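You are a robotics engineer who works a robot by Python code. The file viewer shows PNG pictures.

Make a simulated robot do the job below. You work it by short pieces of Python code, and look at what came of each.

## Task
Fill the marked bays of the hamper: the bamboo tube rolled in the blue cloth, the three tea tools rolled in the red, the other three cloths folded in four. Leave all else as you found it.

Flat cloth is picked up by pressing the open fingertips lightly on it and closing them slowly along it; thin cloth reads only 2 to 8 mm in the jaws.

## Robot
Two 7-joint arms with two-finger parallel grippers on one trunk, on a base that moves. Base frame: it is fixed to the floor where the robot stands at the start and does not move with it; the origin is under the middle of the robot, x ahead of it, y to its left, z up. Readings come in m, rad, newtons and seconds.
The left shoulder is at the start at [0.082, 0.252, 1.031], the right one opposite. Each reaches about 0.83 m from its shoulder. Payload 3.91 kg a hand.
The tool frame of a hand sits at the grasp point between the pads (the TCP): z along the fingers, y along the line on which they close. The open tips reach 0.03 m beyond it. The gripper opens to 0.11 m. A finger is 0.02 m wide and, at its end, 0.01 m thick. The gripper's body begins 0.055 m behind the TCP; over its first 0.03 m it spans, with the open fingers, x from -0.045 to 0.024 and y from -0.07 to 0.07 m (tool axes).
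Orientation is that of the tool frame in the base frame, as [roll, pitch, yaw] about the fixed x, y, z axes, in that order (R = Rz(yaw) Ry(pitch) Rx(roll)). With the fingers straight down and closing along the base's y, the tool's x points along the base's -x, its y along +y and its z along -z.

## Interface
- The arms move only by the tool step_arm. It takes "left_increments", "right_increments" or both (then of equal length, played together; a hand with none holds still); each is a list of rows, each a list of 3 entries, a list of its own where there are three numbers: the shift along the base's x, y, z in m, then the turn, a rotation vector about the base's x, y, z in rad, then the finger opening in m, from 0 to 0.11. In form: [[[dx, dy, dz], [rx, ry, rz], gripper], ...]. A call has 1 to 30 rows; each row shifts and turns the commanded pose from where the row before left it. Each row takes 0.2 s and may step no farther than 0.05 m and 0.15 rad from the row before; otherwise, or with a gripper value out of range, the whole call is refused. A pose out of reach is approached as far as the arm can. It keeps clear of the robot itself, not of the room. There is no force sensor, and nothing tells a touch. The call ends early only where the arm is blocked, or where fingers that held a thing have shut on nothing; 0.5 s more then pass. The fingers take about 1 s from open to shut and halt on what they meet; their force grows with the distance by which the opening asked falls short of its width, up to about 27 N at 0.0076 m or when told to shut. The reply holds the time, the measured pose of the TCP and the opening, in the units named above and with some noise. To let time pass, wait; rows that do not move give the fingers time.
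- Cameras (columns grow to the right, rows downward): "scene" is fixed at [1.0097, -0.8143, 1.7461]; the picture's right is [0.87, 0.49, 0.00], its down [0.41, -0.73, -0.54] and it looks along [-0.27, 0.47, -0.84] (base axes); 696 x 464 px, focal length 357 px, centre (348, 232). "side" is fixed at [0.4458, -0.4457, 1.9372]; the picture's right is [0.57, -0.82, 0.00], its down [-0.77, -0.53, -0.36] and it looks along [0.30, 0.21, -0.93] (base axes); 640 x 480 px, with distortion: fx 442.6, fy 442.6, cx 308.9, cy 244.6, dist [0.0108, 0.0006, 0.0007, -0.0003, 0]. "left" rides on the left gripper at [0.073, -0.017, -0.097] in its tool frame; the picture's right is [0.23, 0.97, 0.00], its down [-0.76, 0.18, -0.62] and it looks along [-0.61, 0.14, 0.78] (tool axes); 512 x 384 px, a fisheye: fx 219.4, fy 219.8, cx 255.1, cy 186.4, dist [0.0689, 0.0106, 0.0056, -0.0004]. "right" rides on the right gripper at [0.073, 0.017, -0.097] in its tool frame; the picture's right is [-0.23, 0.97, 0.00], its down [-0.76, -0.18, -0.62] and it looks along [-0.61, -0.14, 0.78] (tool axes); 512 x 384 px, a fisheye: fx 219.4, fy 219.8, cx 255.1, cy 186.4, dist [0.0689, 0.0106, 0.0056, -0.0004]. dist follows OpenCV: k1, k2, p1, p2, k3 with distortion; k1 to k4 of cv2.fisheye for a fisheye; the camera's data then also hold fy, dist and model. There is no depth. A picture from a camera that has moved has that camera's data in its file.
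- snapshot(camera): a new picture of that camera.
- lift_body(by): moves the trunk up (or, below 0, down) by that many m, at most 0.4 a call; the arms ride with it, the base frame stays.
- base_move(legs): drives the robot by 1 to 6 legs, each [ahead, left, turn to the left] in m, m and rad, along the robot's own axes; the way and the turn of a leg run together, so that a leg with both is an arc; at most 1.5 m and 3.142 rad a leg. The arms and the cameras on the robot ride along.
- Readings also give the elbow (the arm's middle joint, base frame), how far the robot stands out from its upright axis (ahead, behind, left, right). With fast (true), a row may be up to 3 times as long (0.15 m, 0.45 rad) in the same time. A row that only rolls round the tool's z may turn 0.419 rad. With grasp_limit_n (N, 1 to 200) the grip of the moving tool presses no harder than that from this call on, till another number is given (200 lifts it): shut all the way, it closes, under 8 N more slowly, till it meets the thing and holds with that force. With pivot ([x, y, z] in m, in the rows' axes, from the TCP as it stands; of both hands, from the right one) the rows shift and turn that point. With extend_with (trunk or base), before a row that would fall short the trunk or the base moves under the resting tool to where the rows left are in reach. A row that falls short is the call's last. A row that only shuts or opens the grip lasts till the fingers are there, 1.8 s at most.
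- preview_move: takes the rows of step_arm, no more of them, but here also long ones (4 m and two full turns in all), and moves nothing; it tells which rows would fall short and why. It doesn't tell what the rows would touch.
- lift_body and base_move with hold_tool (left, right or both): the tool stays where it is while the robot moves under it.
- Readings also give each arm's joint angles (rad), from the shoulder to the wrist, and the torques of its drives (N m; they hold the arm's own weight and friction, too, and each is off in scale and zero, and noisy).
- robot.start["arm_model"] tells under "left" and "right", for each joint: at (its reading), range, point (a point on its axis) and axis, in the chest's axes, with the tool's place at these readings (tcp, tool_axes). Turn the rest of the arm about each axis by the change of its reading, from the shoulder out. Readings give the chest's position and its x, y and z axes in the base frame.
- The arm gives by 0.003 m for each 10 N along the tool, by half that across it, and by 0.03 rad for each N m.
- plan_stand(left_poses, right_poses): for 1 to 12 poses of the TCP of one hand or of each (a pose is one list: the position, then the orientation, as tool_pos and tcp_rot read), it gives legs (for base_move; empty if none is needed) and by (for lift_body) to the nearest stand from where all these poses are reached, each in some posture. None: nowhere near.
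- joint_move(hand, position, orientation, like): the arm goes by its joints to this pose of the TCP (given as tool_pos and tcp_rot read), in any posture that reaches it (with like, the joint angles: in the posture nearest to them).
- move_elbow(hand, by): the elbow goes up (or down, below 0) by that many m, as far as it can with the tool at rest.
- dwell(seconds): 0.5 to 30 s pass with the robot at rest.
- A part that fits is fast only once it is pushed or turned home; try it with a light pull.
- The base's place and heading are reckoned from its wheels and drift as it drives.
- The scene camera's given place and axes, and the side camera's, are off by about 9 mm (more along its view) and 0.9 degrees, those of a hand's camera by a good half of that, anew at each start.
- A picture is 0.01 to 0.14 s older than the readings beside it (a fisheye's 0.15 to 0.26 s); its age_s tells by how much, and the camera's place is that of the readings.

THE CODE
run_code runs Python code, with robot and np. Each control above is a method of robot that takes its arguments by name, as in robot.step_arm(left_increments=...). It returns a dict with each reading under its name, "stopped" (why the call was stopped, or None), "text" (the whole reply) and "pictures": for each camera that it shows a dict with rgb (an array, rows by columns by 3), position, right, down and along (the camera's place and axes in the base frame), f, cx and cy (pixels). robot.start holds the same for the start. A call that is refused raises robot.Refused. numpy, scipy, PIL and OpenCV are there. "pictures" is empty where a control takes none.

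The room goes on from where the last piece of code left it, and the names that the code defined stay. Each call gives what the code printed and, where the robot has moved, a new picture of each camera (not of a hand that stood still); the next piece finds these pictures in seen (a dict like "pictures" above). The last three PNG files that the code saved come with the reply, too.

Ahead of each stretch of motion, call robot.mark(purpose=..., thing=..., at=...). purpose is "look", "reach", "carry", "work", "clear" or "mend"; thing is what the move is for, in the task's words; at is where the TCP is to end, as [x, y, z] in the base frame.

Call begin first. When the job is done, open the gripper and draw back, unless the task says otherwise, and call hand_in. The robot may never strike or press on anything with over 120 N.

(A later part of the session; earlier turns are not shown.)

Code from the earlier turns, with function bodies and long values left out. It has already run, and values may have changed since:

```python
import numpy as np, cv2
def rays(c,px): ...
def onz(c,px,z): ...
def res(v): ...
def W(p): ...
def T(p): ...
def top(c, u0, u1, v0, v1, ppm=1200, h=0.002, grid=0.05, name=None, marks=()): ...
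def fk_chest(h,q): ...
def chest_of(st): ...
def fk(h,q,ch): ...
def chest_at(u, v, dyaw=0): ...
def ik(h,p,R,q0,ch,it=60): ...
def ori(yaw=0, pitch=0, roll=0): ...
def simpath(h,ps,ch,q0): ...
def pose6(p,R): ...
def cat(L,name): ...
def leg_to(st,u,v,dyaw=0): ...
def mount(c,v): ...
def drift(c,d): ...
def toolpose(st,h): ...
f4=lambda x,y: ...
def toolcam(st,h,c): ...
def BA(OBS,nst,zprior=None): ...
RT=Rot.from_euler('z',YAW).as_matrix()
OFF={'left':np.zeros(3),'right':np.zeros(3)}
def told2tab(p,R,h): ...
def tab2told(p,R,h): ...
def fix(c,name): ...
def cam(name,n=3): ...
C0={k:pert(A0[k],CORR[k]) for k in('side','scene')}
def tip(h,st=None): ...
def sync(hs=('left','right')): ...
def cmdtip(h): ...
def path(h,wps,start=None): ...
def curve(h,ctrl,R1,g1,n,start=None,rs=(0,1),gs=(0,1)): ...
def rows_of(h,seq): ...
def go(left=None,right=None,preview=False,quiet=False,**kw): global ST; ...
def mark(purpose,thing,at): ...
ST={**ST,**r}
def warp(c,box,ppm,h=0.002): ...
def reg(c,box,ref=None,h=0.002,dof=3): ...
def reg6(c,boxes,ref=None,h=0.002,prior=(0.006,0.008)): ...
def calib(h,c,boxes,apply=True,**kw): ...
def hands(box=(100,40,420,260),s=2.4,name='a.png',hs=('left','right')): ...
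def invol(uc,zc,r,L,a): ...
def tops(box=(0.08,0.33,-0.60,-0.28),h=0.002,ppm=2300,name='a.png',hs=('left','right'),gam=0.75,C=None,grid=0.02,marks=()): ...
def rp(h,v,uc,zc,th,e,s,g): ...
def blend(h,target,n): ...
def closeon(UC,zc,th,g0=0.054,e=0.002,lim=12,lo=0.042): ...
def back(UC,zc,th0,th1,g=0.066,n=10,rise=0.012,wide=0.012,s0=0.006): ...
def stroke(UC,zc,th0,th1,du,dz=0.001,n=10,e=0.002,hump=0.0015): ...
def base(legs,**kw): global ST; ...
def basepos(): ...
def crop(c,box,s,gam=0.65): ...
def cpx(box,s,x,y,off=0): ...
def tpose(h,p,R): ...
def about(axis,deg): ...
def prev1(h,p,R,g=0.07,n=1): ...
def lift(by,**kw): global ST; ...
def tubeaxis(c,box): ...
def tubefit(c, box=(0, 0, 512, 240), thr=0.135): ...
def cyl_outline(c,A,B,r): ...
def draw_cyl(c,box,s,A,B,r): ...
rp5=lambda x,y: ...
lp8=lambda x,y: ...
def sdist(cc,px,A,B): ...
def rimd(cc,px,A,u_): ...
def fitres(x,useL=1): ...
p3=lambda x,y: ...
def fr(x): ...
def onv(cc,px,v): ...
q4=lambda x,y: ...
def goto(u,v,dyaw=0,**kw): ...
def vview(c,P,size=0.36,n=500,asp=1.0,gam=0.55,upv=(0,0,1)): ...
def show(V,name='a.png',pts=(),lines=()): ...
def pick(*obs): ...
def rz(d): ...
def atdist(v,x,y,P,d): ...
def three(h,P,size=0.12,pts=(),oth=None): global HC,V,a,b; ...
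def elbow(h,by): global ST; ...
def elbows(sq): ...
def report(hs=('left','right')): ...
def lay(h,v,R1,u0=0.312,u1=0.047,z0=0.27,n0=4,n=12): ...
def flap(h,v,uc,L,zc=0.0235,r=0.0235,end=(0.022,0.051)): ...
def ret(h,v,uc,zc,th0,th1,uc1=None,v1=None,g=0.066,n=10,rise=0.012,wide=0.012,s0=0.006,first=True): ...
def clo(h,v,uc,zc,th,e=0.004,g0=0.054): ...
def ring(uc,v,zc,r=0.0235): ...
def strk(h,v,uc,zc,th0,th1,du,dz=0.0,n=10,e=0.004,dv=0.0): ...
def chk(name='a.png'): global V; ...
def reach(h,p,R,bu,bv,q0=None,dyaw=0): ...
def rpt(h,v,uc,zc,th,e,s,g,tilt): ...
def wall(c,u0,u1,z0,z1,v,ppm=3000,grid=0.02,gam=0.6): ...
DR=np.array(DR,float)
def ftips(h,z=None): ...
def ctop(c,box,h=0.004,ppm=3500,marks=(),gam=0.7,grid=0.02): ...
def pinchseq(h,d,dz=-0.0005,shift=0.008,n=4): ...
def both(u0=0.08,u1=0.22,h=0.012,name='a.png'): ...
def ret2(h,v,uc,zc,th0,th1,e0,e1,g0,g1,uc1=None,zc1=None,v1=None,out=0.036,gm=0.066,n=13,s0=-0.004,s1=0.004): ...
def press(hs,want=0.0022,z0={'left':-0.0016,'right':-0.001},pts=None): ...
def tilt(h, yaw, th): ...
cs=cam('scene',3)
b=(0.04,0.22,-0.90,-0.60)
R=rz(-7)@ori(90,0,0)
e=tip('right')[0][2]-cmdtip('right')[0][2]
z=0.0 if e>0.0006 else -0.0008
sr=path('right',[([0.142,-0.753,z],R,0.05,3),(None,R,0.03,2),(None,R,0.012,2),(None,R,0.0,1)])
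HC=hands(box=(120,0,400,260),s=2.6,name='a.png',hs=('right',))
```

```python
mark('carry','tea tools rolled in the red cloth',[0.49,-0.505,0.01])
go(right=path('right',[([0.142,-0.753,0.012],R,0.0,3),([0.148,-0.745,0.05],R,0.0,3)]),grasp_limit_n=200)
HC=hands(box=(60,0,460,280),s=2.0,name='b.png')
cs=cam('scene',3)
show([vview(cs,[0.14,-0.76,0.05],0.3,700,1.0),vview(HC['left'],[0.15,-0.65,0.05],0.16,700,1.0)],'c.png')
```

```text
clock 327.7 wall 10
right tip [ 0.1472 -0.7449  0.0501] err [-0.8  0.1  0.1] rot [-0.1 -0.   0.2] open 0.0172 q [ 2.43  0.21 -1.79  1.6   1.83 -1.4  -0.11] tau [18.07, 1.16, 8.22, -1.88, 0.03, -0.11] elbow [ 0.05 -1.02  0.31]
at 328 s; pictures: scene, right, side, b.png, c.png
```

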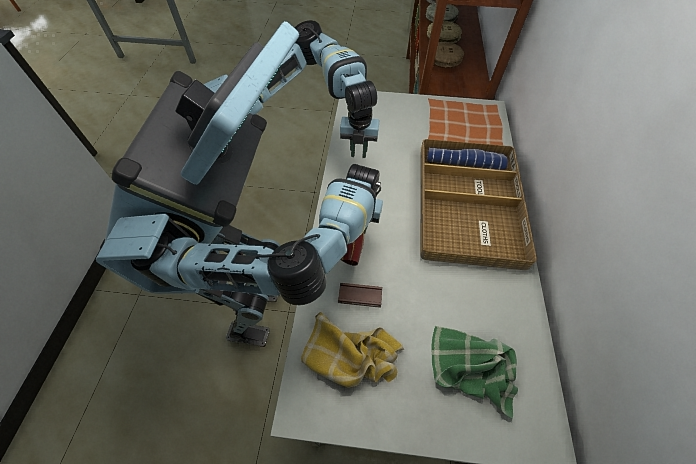

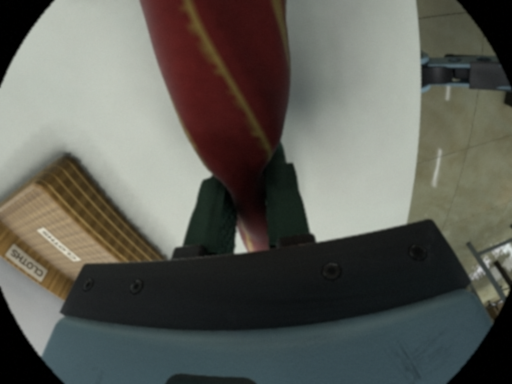

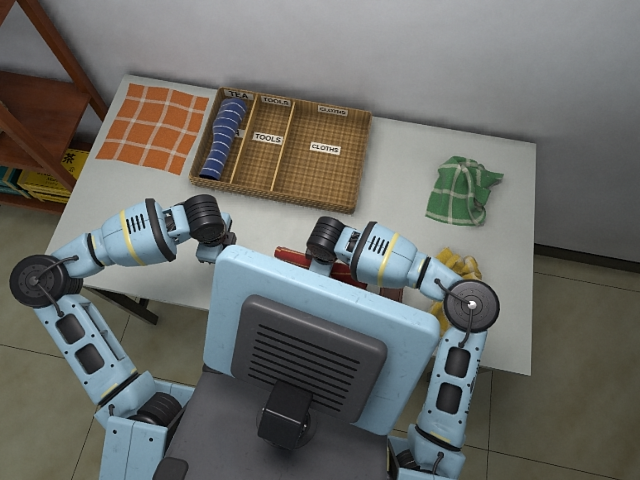

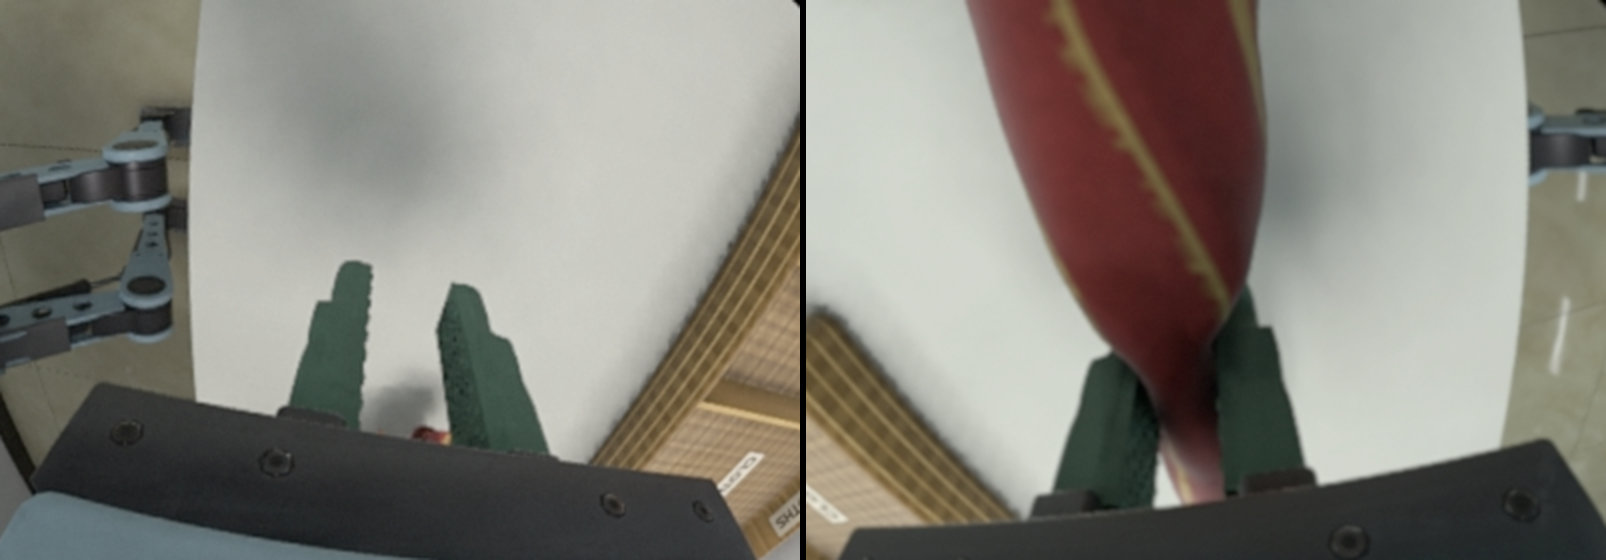

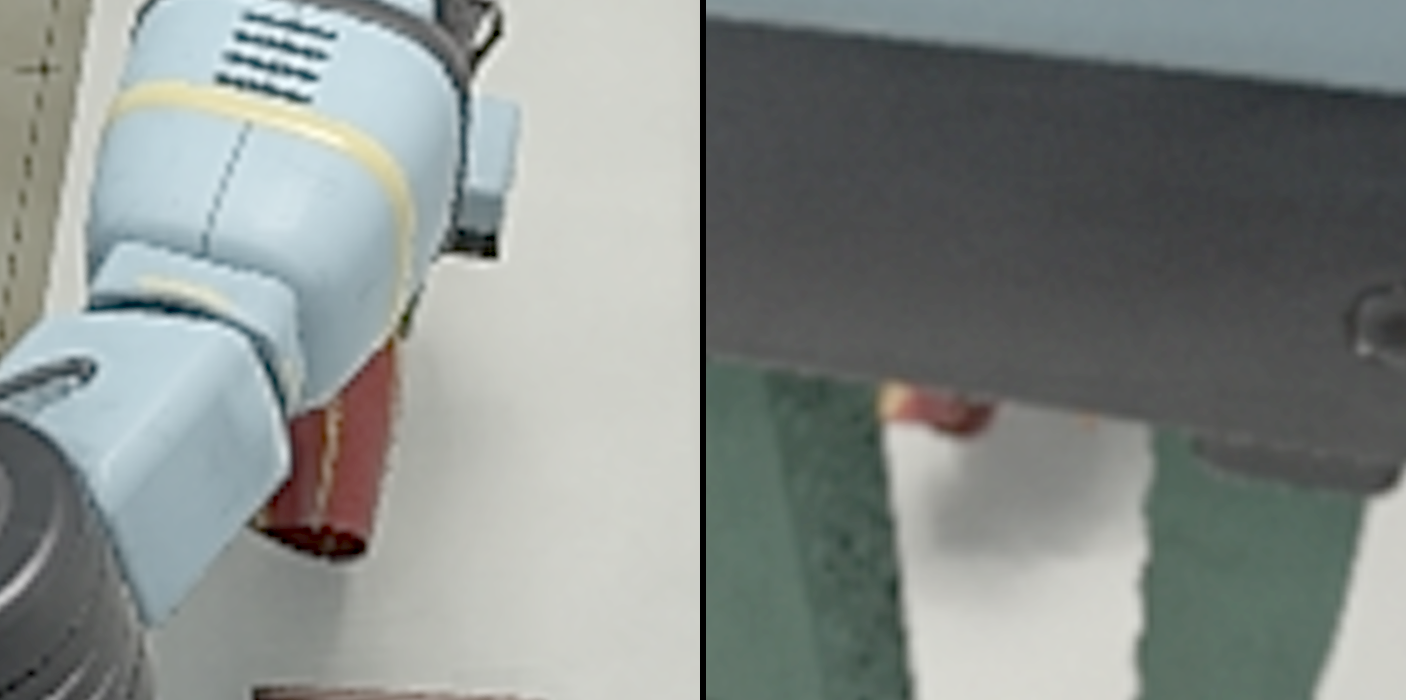

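```python
cs=cam('scene',4); cd=cam('side',4)
print(T(onz(cs,np.array([[250,345],[270,338],[228,325],[275,298],[262,288]],float),0.0)).round(3),basepos())
A=crop(cs,(380,0,560,150),5); B=crop(cd,(0,40,180,330),3)
cat([A,B],'a.png')
print(ST['stands out'])
```

```text
[[-0.337 -0.903 -0.799]
 [-0.249 -0.859 -0.799]
 [-0.471 -0.82  -0.799]
 [-0.272 -0.653 -0.799]
 [-0.352 -0.606 -0.799]] [-0.35153766 -0.74319989 -0.00532756]
[0.56, 0.32, 0.56, 0.36]
at 328 s; pictures: a.png
```

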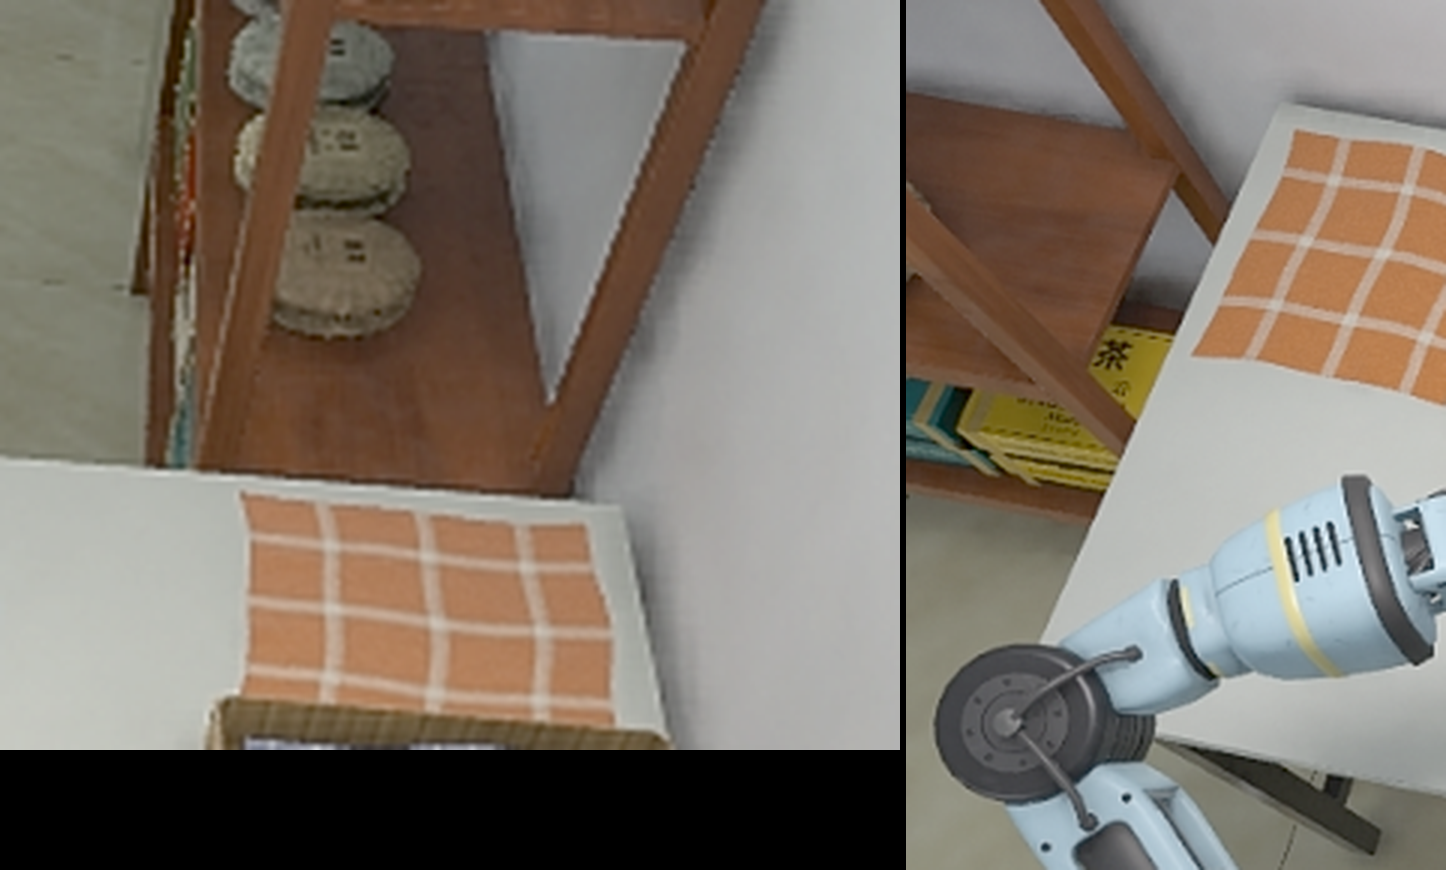

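```python
def vline(obs):
    A=[];bb=[]
    for c,px in obs:
        o=T(c['position'])
        for d in rays(c,np.array(px,float))@RT:
            n=np.array([-d[1],d[0]]); n/=np.linalg.norm(n); A.append(n); bb.append(n@o[:2])
    x=np.linalg.lstsq(np.array(A),np.array(bb),rcond=None)[0]; return x,np.array(A)@x-bb
print(vline([(cs,[(424.5,88),(442,2)]),(cd,[(73,182),(3,114)])]))
print(vline([(cs,[(492,90),(528,2)]),(cd,[(102,113),(53,42)])]))
```

```text
(array([0.36403624, 0.15316113]), array([ 0.00099199, -0.00098781,  0.00051772, -0.00052208]))
(array([0.68042485, 0.19074532]), array([-0.00275224,  0.00277381,  0.00019249, -0.00021608]))
at 328 s; pictures: none, as the robot has not moved
```

```python
mark('carry','tea tools rolled in the red cloth',[0.49,-0.505,0.012])
sr=curve('right',[[0.16,-0.76,0.10],[0.28,-0.9,0.10],[0.338,-0.978,0.095]],ori(0,0),0.0,15)
elbows({'right':sr})
go(right=sr,grasp_limit_n=200)
assert ST['right_opening']>0.012
goto(-0.20,-0.272)
report()
cs=cam('scene',4); cd=cam('side',4); HC={k:cam(k) for k in('left','right')}
p,R=tip('right')
wall(cs,0.3,0.7,0.0,0.2,p[1]).save('a.png')
cat([ctop(HC['right'],(0.32,0.68,-0.80,-0.3),0.005,1400,marks=ftips('right')),ctop(C0['side'],(0.32,0.68,-0.80,-0.3),0.005,1400)],'b.png')
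cat([ctop(HC['left'],(0.30,0.68,-0.36,0.04),0.002,1700,marks=ftips('left')),ctop(C0['side'],(0.30,0.68,-0.36,0.04),0.002,1700)],'c.png')
```

```text
right lowest elbow (model) [ 0.05 -1.05  0.31] end elbow [ 0.05 -1.05  0.31] end q [ 2.42  0.32 -1.92  0.76  1.93 -1.56  0.4 ] ik err 0.000
clock 331.2 wall 24
right tip [ 0.3385 -0.9782  0.0955] err [ 0.5 -0.2  0.5] rot [0.1 0.1 0.2] open 0.0172 q [ 2.41  0.32 -1.9   0.75  1.92 -1.57  0.39] tau [21.61, -0.45, 5.53, -1.76, 0.12, 0.04] elbow [ 0.05 -1.05  0.3 ]
base  None clock 348.6 [-0.214 -0.288 -0.001]
left tip [ 0.2624 -0.0477  0.1102] err [0. 0. 0.] rot [0. 0. 0.] open 0.0249 q [ 2.62  0.88 -1.84  1.96  1.86 -1.55 -0.53] tau [15.17, -2.72, 8.86, -2.12, -0.1, -0.13] elbow [0.08 0.22 0.33]
right tip [ 0.4799 -0.5258  0.0951] err [0. 0. 0.] rot [0. 0. 0.] open 0.0172 q [ 2.41  0.32 -1.9   0.76  1.92 -1.57  0.39] tau [21.85, -1.02, 5.27, -2.42, 0.05, -0.09] elbow [ 0.18 -0.6   0.3 ]
at 349 s; pictures: scene, right, left, side, a.png, b.png, c.png
```

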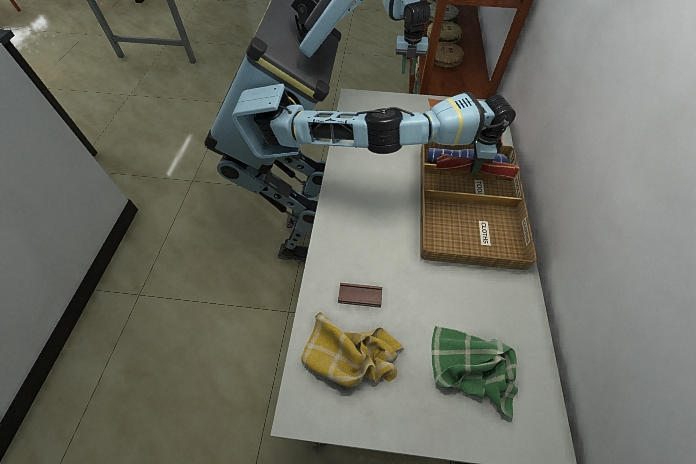

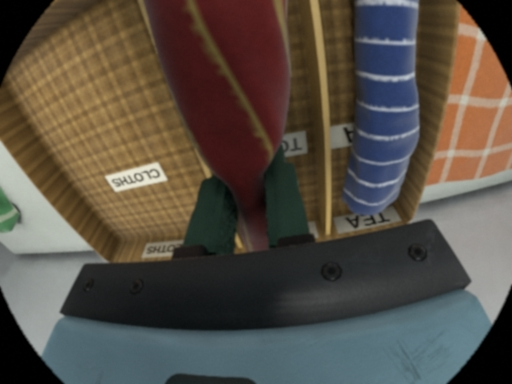

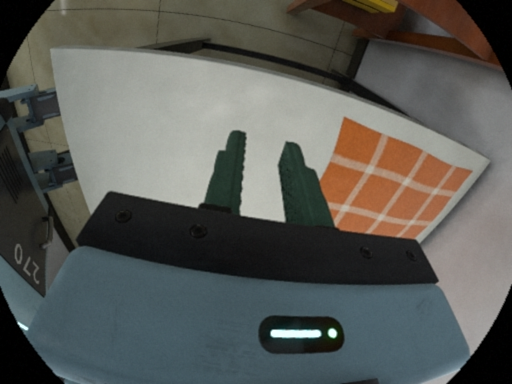

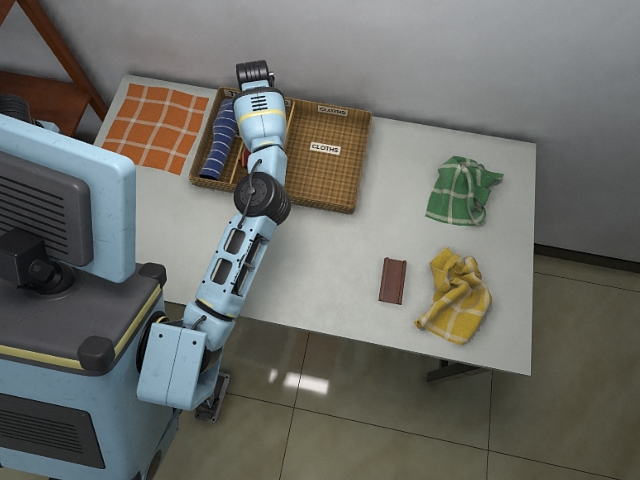

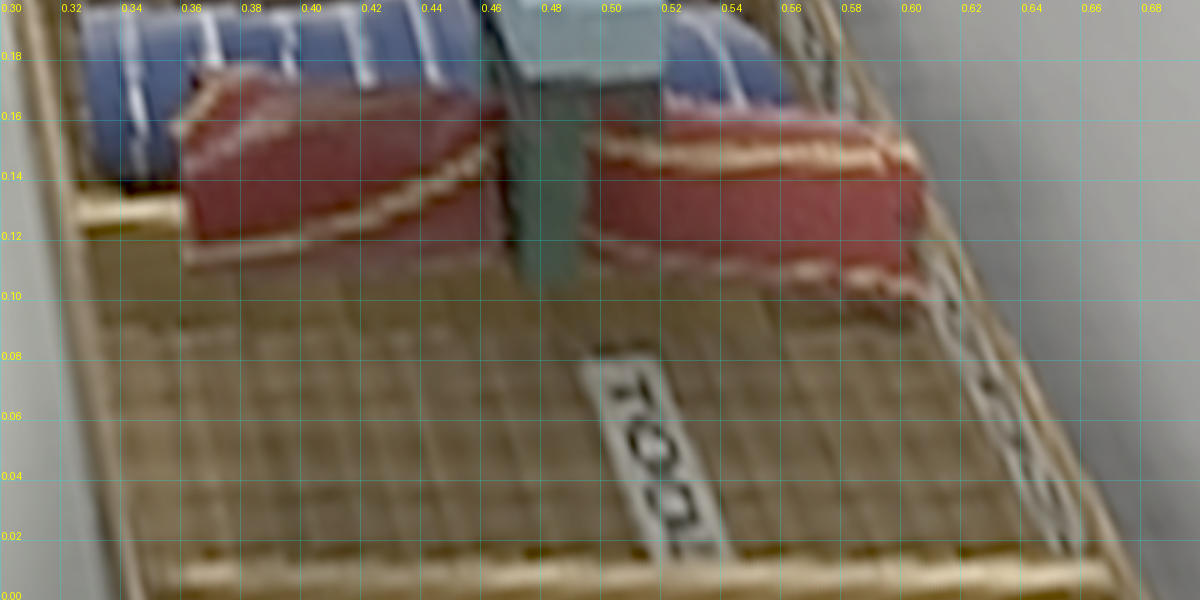

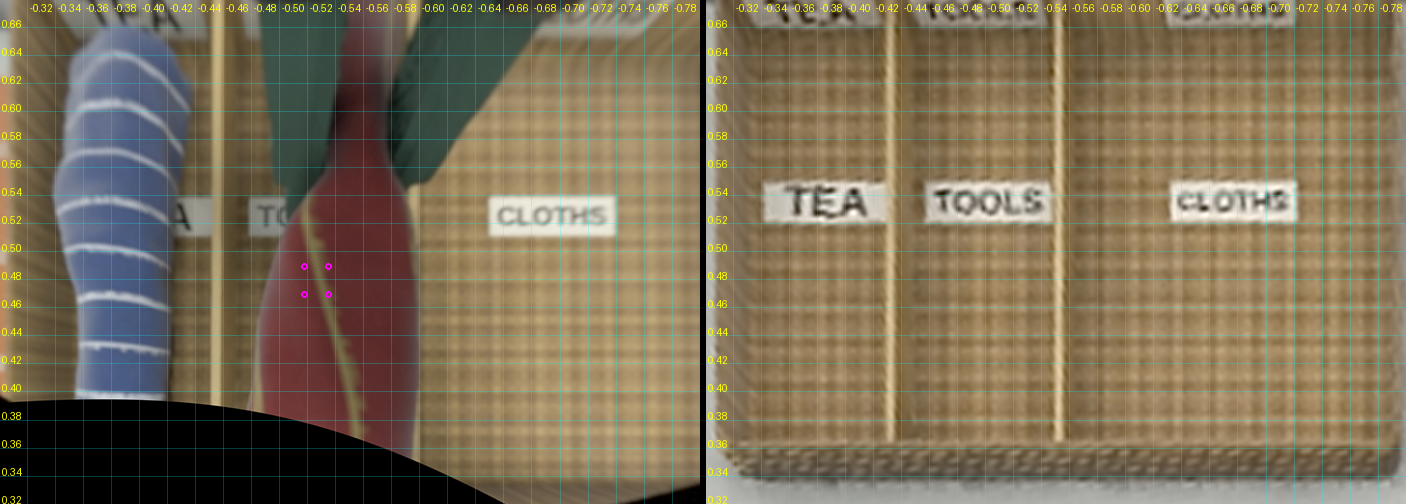

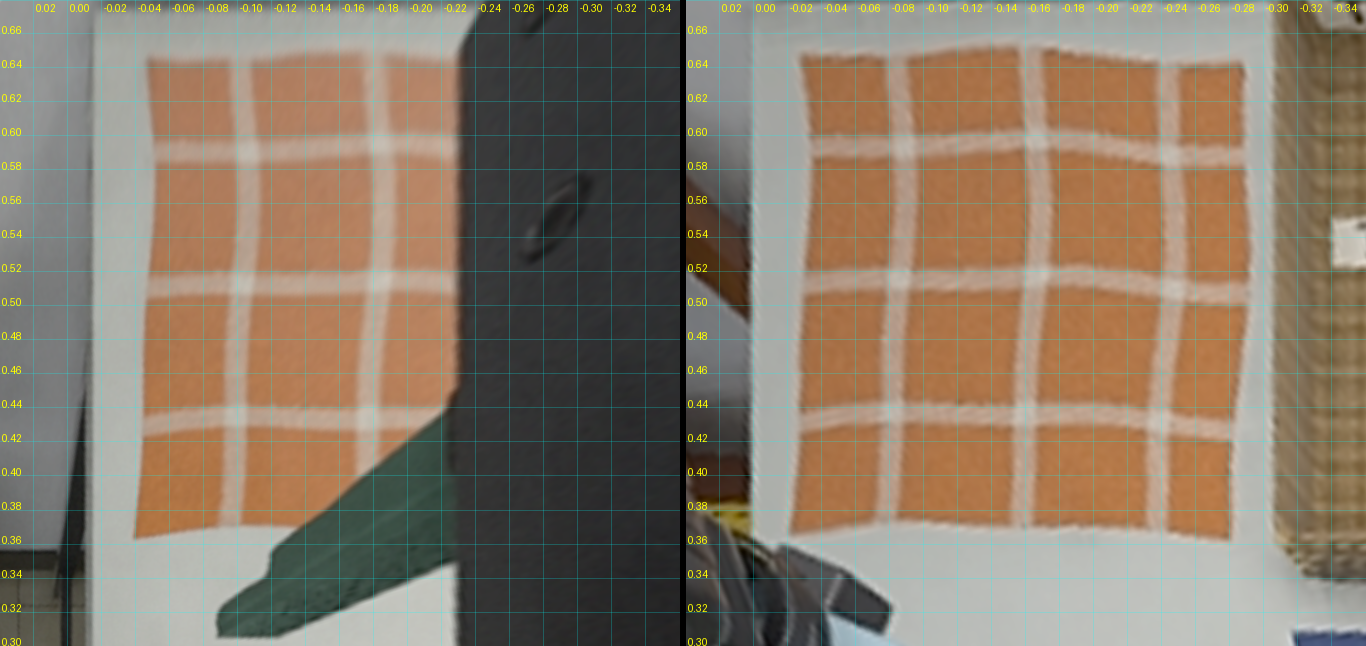

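```python
report()
if not globals().get('_dr2'):
    DR[:2]+=(RT@np.array([0.004,0.017,0]))[:2]; _dr2=True
HC={k:cam(k,4) for k in('left','right')}
calib('left',HC['left'],[(0.385,0.67,-0.19,-0.005),(0.35,0.39,-0.09,-0.005)],apply=False)
calib('right',HC['right'],[(0.40,0.63,-0.77,-0.62,0.005),(0.42,0.66,-0.25,-0.10)],apply=False)
print(OFF,DR,basepos())
```

```text
left tip [ 0.2624 -0.0477  0.1102] err [0. 0. 0.] rot [0. 0. 0.] open 0.0249 q [ 2.62  0.88 -1.84  1.96  1.86 -1.55 -0.53] tau [15.17, -2.72, 8.86, -2.12, -0.1, -0.13] elbow [0.08 0.22 0.33]
right tip [ 0.4799 -0.5258  0.0951] err [0. 0. 0.] rot [0. 0. 0.] open 0.0172 q [ 2.41  0.32 -1.9   0.76  1.92 -1.57  0.39] tau [21.85, -1.02, 5.27, -2.42, 0.05, -0.09] elbow [ 0.18 -0.6   0.3 ]
left reg [-0.0016  0.0005 -0.0007 -0.0012 -0.0016 -0.0001] rms 0.28 10301 -> OFF [-0.0032 -0.0009 -0.0012]
right reg [ 0.0019  0.0016  0.0038  0.0072 -0.0089  0.0032] rms 0.20 10762 -> OFF [0.0021 0.0017 0.0053]
{'left': array([-0.0018, -0.0012, -0.0006]), 'right': array([-0.001, -0.001,  0.001])} [ 0.00568024  0.00506766 -0.0061476 ] [-0.21043407 -0.27085978 -0.00132756]
at 349 s; pictures: none, as the robot has not moved
```

```python
OFF['right']=np.array([0.002,0.0015,0.0042]); OFF['left']=np.array([-0.003,-0.001,-0.001])
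mark('carry','tea tools rolled in the red cloth',[0.493,-0.518,0.012])
R=ori(0,0,-18)
sr=curve('right',[[0.493,-0.516,0.06],[0.493,-0.522,0.03],[0.493,-0.520,0.0135]],R,0.0,7,rs=(0,0.8))
elbows({'right':sr}); go(right=sr,preview=True)
go(right=sr,grasp_limit_n=200)
cs=cam('scene',3); cd=cam('side',3); HC['right']=cam('right')
wall(cs,0.3,0.7,-0.04,0.14,-0.51).save('a.png')
```

```text
right lowest elbow (model) [ 0.2  -0.56  0.26] end elbow [ 0.2  -0.56  0.26] end q [ 2.3   0.19 -2.07  0.7   1.74 -1.52  0.47] ik err 0.000
right rows 7 max step 0.017 0.057
every row is in reach
clock 350.4 wall 16
right tip [ 0.4931 -0.5199  0.0142] err [0.1 0.1 0.7] rot [-0.1 -0.1  0.2] open 0.0172 q [ 2.29  0.2  -2.03  0.71  1.7  -1.53  0.48] tau [21.94, 0.33, 4.75, -3.14, -0.25, -0.12] elbow [ 0.2  -0.56  0.26]
at 350 s; pictures: scene, right, side, a.png
```

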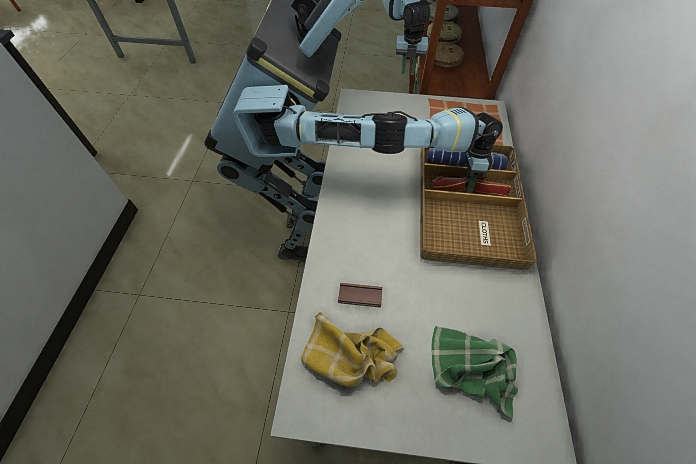

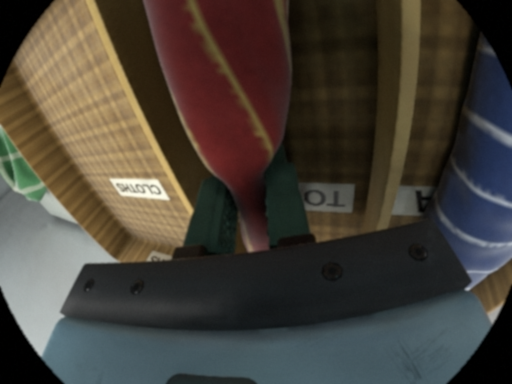

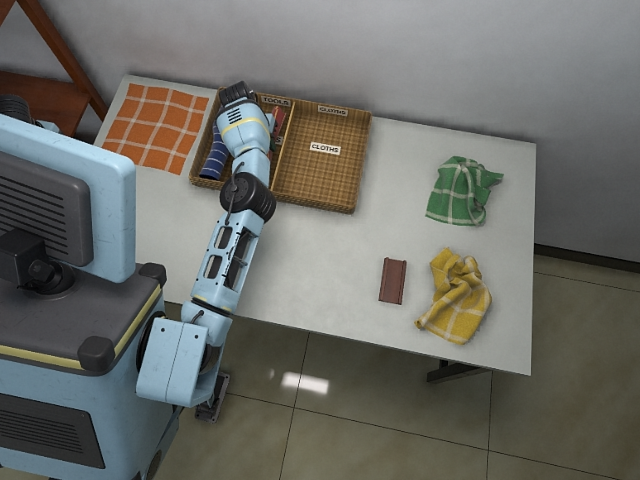

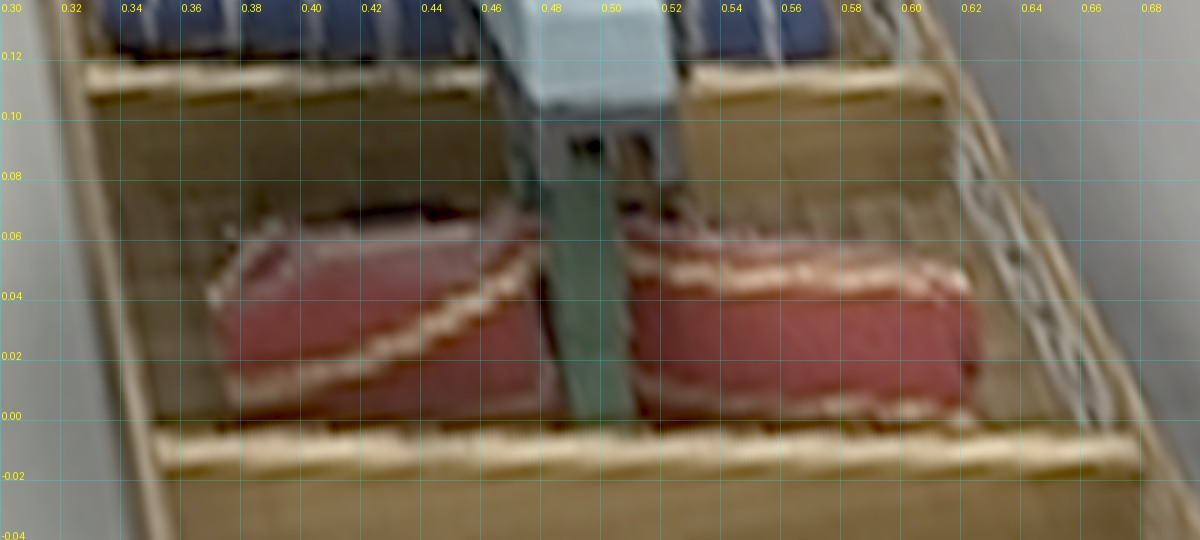

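```python
mark('clear','tea tools rolled in the red cloth',[0.47,-0.49,0.11])
R=ori(0,0,-18)
go(right=path('right',[([0.493,-0.519,0.015],R,0.026,1),([0.493,-0.516,0.019],R,0.042,1),([0.493,-0.513,0.024],R,0.058,1)]),grasp_limit_n=200)
go(right=path('right',[([0.492,-0.507,0.06],ori(0,0,-10),0.062,3),([0.48,-0.50,0.105],ori(6,0,-3),0.06,2)]))
HC['right']=cam('right'); R1=HC['right']
mark('reach','near edge of the orange cloth',[0.385,-0.152,0.0])
sr=curve('right',[[0.43,-0.42,0.14],[0.385,-0.26,0.13],[0.385,-0.252,0.02]],ori(90),0.026,14,rs=(0,0.85))
sl=curve('left',[[0.36,-0.052,0.09],[0.388,-0.052,0.02]],ori(-90),0.026,14)
elbows({'left':sl,'right':sr}); go(left=sl,right=sr,preview=True)
crop(R1,(100,0,440,260),3).save('a.png')
```

```text
clock 351.5 wall 6
right tip [ 0.4931 -0.5133  0.0249] err [ 0.1 -0.3  0.9] rot [-0.  -0.1  0.2] open 0.0579 q [ 2.3   0.18 -2.02  0.7   1.7  -1.55  0.48] tau [21.84, 0.21, 4.48, -2.38, -0.22, -0.13] elbow [ 0.2  -0.56  0.27]
clock 353.0 wall 4
right tip [ 0.48   -0.4996  0.1055] err [-0.   0.4  0.5] rot [ 0.1 -0.   0.2] open 0.0607 q [ 2.43  0.32 -1.89  0.82  1.87 -1.6   0.35] tau [20.79, -0.95, 5.55, -2.18, 0.02, -0.16] elbow [ 0.18 -0.6   0.31]
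left lowest elbow (model) [0.15 0.15 0.29] end elbow [0.15 0.15 0.29] end q [ 2.39  0.6  -1.91  1.45  1.78 -1.39 -0.77] ik err 0.000
right lowest elbow (model) [ 0.2  -0.5   0.27] end elbow [ 0.2  -0.5   0.27] end q [ 2.29  0.03 -1.79  1.11  1.78 -1.44 -0.52] ik err 0.000
left rows 14 max step 0.015 0.000
right rows 14 max step 0.030 0.123
every row is in reach
at 353 s; pictures: scene, right, side, a.png
```

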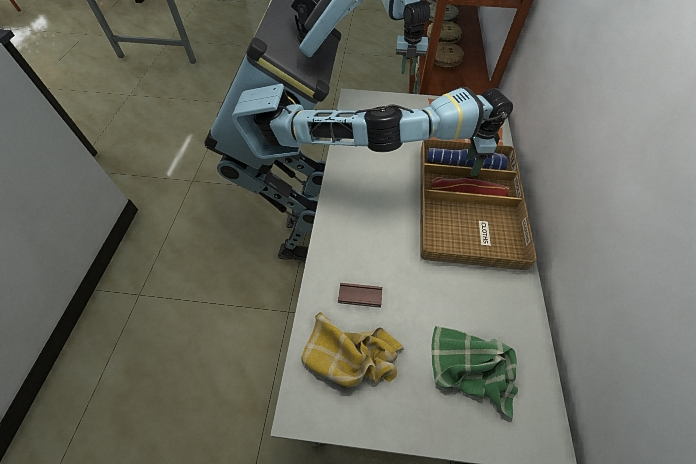

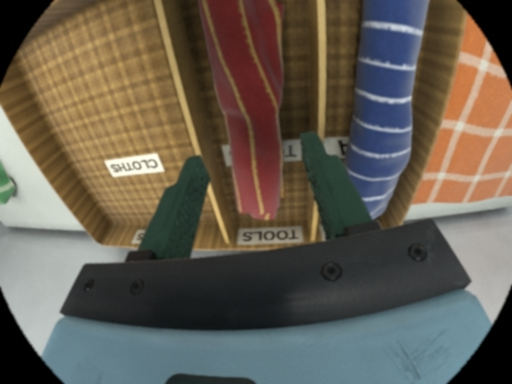

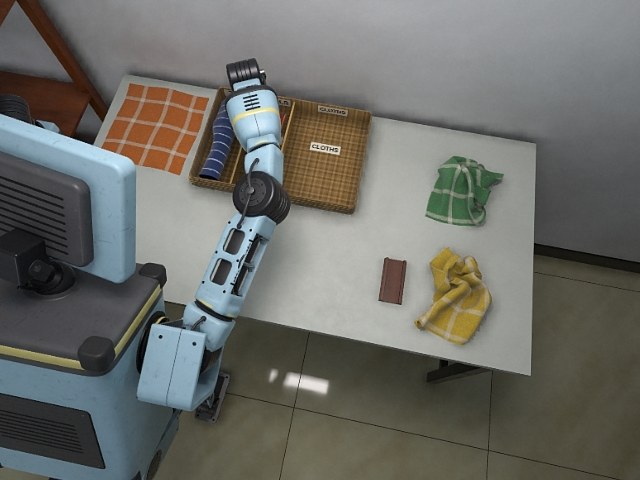

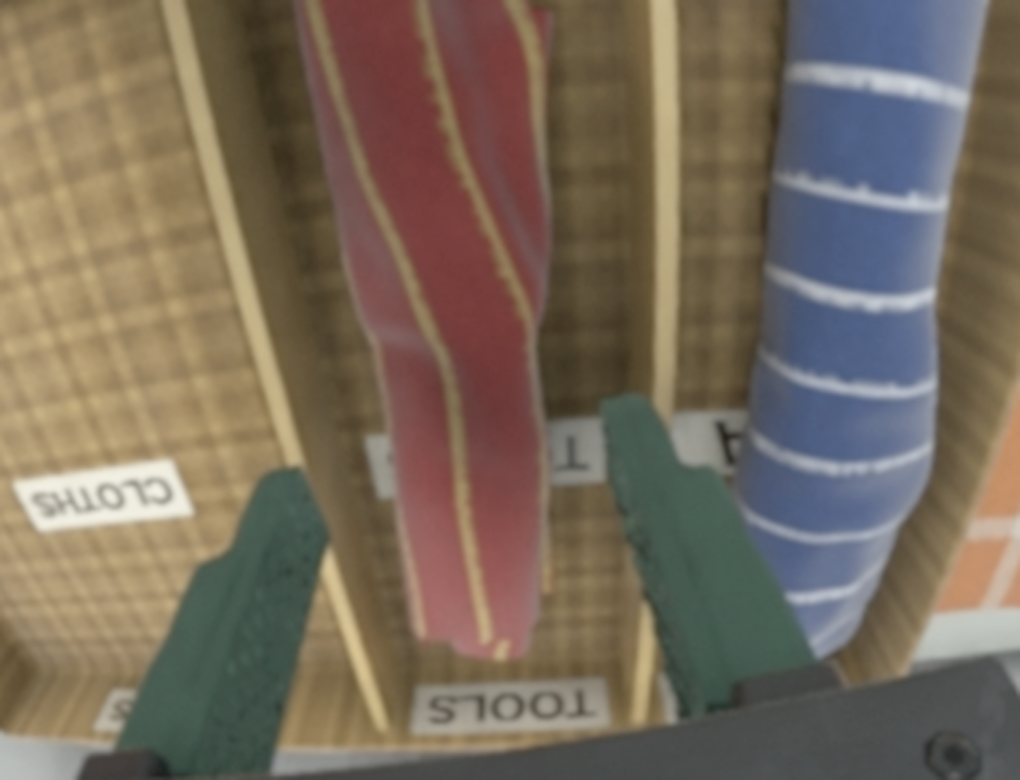

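```python
go(left=sl,right=sr)
HC={k:cam(k,3) for k in('left','right')}
calib('left',HC['left'],[(0.42,0.6,-0.12,-0.005),(0.35,0.42,-0.04,-0.005)],apply=False)
calib('right',HC['right'],[(0.42,0.6,-0.30,-0.18),(0.35,0.42,-0.30,-0.265)],apply=False)
cat([ctop(HC['left'],(0.33,0.47,-0.16,0.0),0.001,4200,marks=ftips('left')),ctop(HC['right'],(0.33,0.47,-0.31,-0.15),0.001,4200,marks=ftips('right'))],'a.png')
cs=cam('scene',3); cd=cam('side',3)
tops(box=(0.33,0.67,-0.60,-0.31),h=0.025,ppm=2300,hs=('side','scene'),C={'side':cd,'scene':cs},name='b.png')
```

```text
clock 356.3 wall 2
left tip [ 0.3878 -0.0517  0.0198] err [-0.2  0.3 -0.2] rot [-0.1 -0.1 -0.1] open 0.0249 q [ 2.38  0.61 -1.89  1.46  1.77 -1.4  -0.77] tau [20.29, 0.95, 8.69, -1.2, -0.09, -0.13] elbow [0.15 0.15 0.29]
right tip [ 0.3845 -0.2513  0.0201] err [-0.5  0.7  0.1] rot [-0.1 -0.2  0.2] open 0.0257 q [ 2.3   0.03 -1.81  1.11  1.8  -1.43 -0.52] tau [20.09, 1.33, 6.9, -1.31, 0.01, -0.05] elbow [ 0.2  -0.5   0.27]
left reg [-0.0004  0.0002 -0.0017  0.0003 -0.0012  0.0019] rms 0.45 4217 -> OFF [-0.0031 -0.0007 -0.0027]
right reg [-0.0025 -0.001  -0.0009 -0.0004 -0.0024  0.0005] rms 0.18 4050 -> OFF [-0.0002  0.0004  0.0033]
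at 356 s; pictures: scene, right, left, side, a.png, b.png
```

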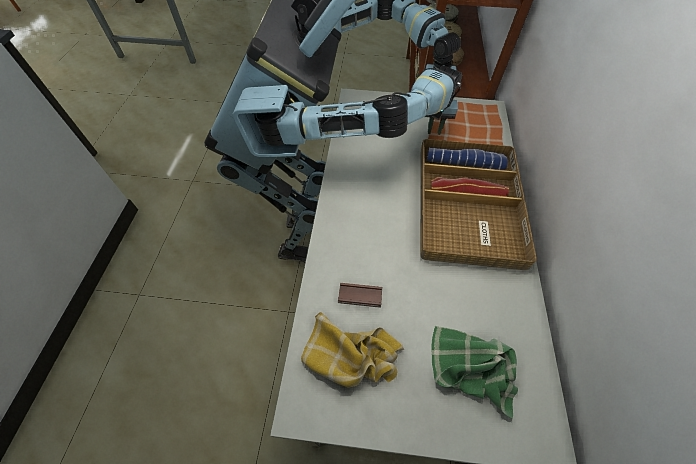

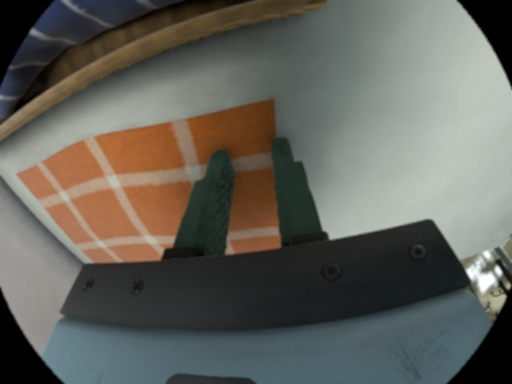

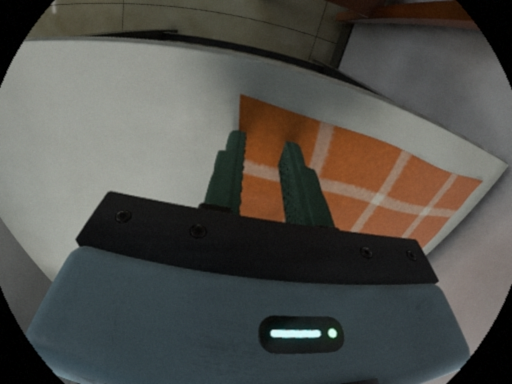

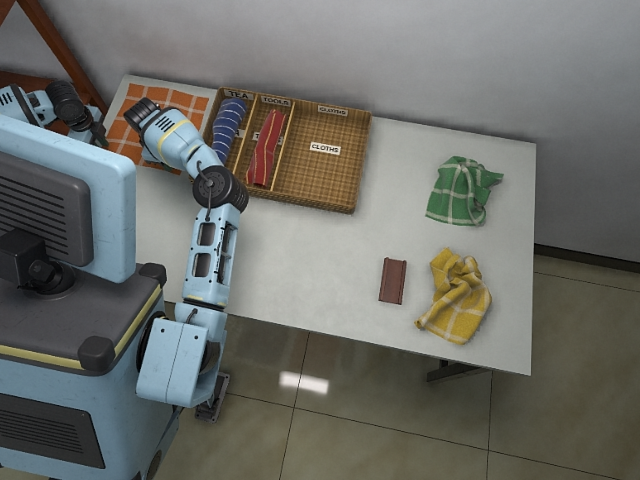

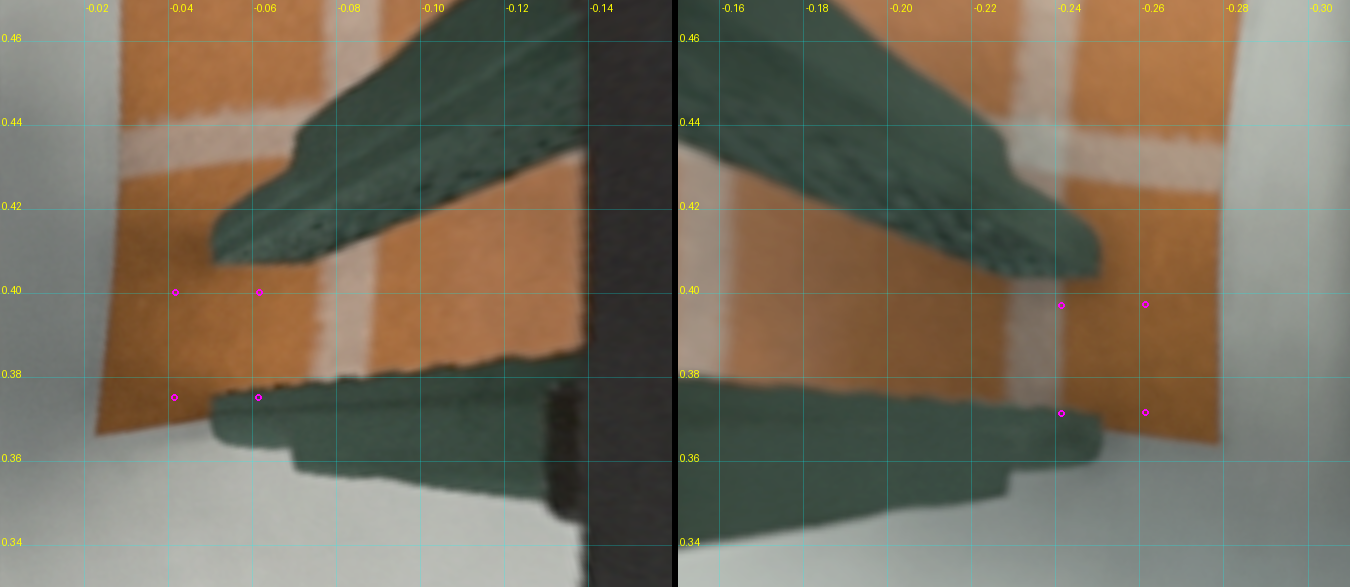

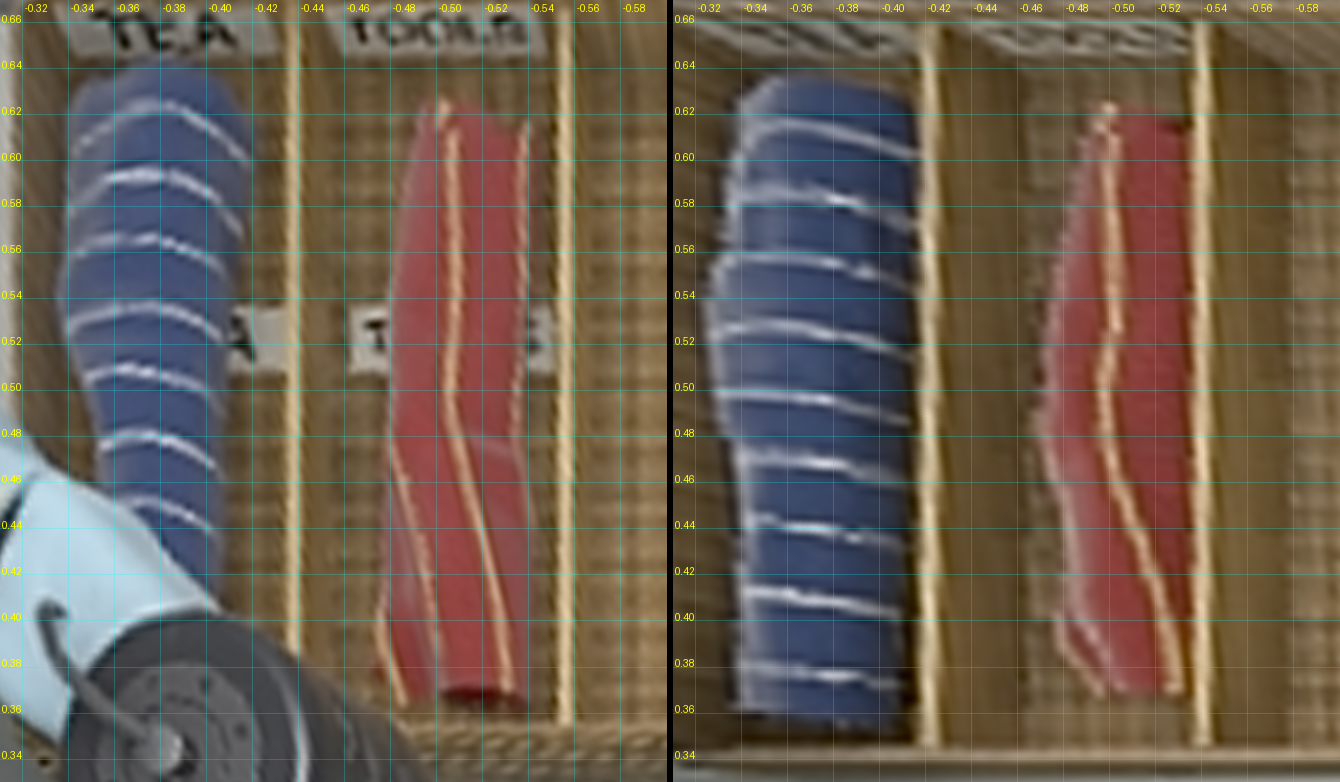

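```python
def zerr(h): return tip(h)[0][2]-cmdtip(h)[0][2]
def press(pts,z0,want=0.0024,lo=0.0016,Rs=None,gs=None):
    sq={h:path(h,[([*pts[h],z0[h]+0.005],(Rs or {}).get(h),(gs or {}).get(h),1),([*pts[h],z0[h]],None,None,1)]) for h in pts}
    go(**sq)
    for it in range(3):
        need={h:want-zerr(h)+(0.0004 if zerr(h)<0.0009 else 0) for h in pts if zerr(h)<lo}
        if not need: break
        go(**{h:path(h,[(cmdtip(h)[0]-[0,0,min(d,0.0026)],None,None,1)]) for h,d in need.items()})
    return {h:float(np.clip(zerr(h)-want,-0.001,0.002)) for h in pts}
dz=press({'left':[0.390,-0.052],'right':[0.388,-0.251]},{'left':-0.0008,'right':-0.0015}); print(dz)
go(left=pinchseq('left',(1,0),dz=dz['left'],shift=0.003,n=5),right=pinchseq('right',(1,0),dz=dz['right'],shift=0.003,n=5),grasp_limit_n=200)
HC=hands(box=(140,30,400,250),s=3,name='b.png')
```

```text
clock 357.3 wall 1
left tip [ 3.898e-01 -5.170e-02 -2.000e-04] err [-0.2  0.3  0.6] rot [-0.  -0.1 -0.1] open 0.0249 q [ 2.34  0.6  -1.89  1.44  1.74 -1.37 -0.77] tau [19.61, 0.42, 8.43, -1.24, 0.02, -0.21] elbow [0.15 0.15 0.28]
right tip [ 0.388  -0.2509  0.0008] err [-0.   0.1  2.3] rot [-0.1 -0.2  0.2] open 0.0257 q [ 2.26  0.02 -1.81  1.09  1.77 -1.41 -0.53] tau [17.55, -0.16, 5.7, -1.17, 0.0, 0.04] elbow [ 0.2  -0.5   0.26]
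clock 357.8 wall 1
left tip [ 3.898e-01 -5.170e-02 -3.000e-04] err [-0.2  0.3  2.7] rot [-0.  -0.1 -0.1] open 0.0249 q [ 2.34  0.6  -1.89  1.44  1.74 -1.37 -0.77] tau [16.48, -0.63, 7.11, -1.38, -0.07, 0.08] elbow [0.15 0.15 0.28]
{'left': 0.00030000000000001163, 'right': -0.0001022845954880597}
clock 369.6 wall 23
left tip [ 3.919e-01 -5.180e-02 -1.000e-04] err [-1.1  0.2  2.6] rot [-0.  -0.1 -0.1] open 0.0 q [ 2.34  0.6  -1.89  1.43  1.75 -1.38 -0.78] tau [18.67, 0.39, 7.37, -1.44, -0.17, 0.05] elbow [0.15 0.14 0.28]
right tip [ 0.3905 -0.2506  0.0009] err [-0.5  0.4  2.5] rot [ 0.2 -0.3  0.3] open 0.0 q [ 2.26  0.01 -1.81  1.07  1.77 -1.41 -0.55] tau [18.0, 0.72, 5.59, -1.27, -0.13, 0.06] elbow [ 0.2  -0.5   0.26]
at 370 s; pictures: scene, right, left, side, b.png
```

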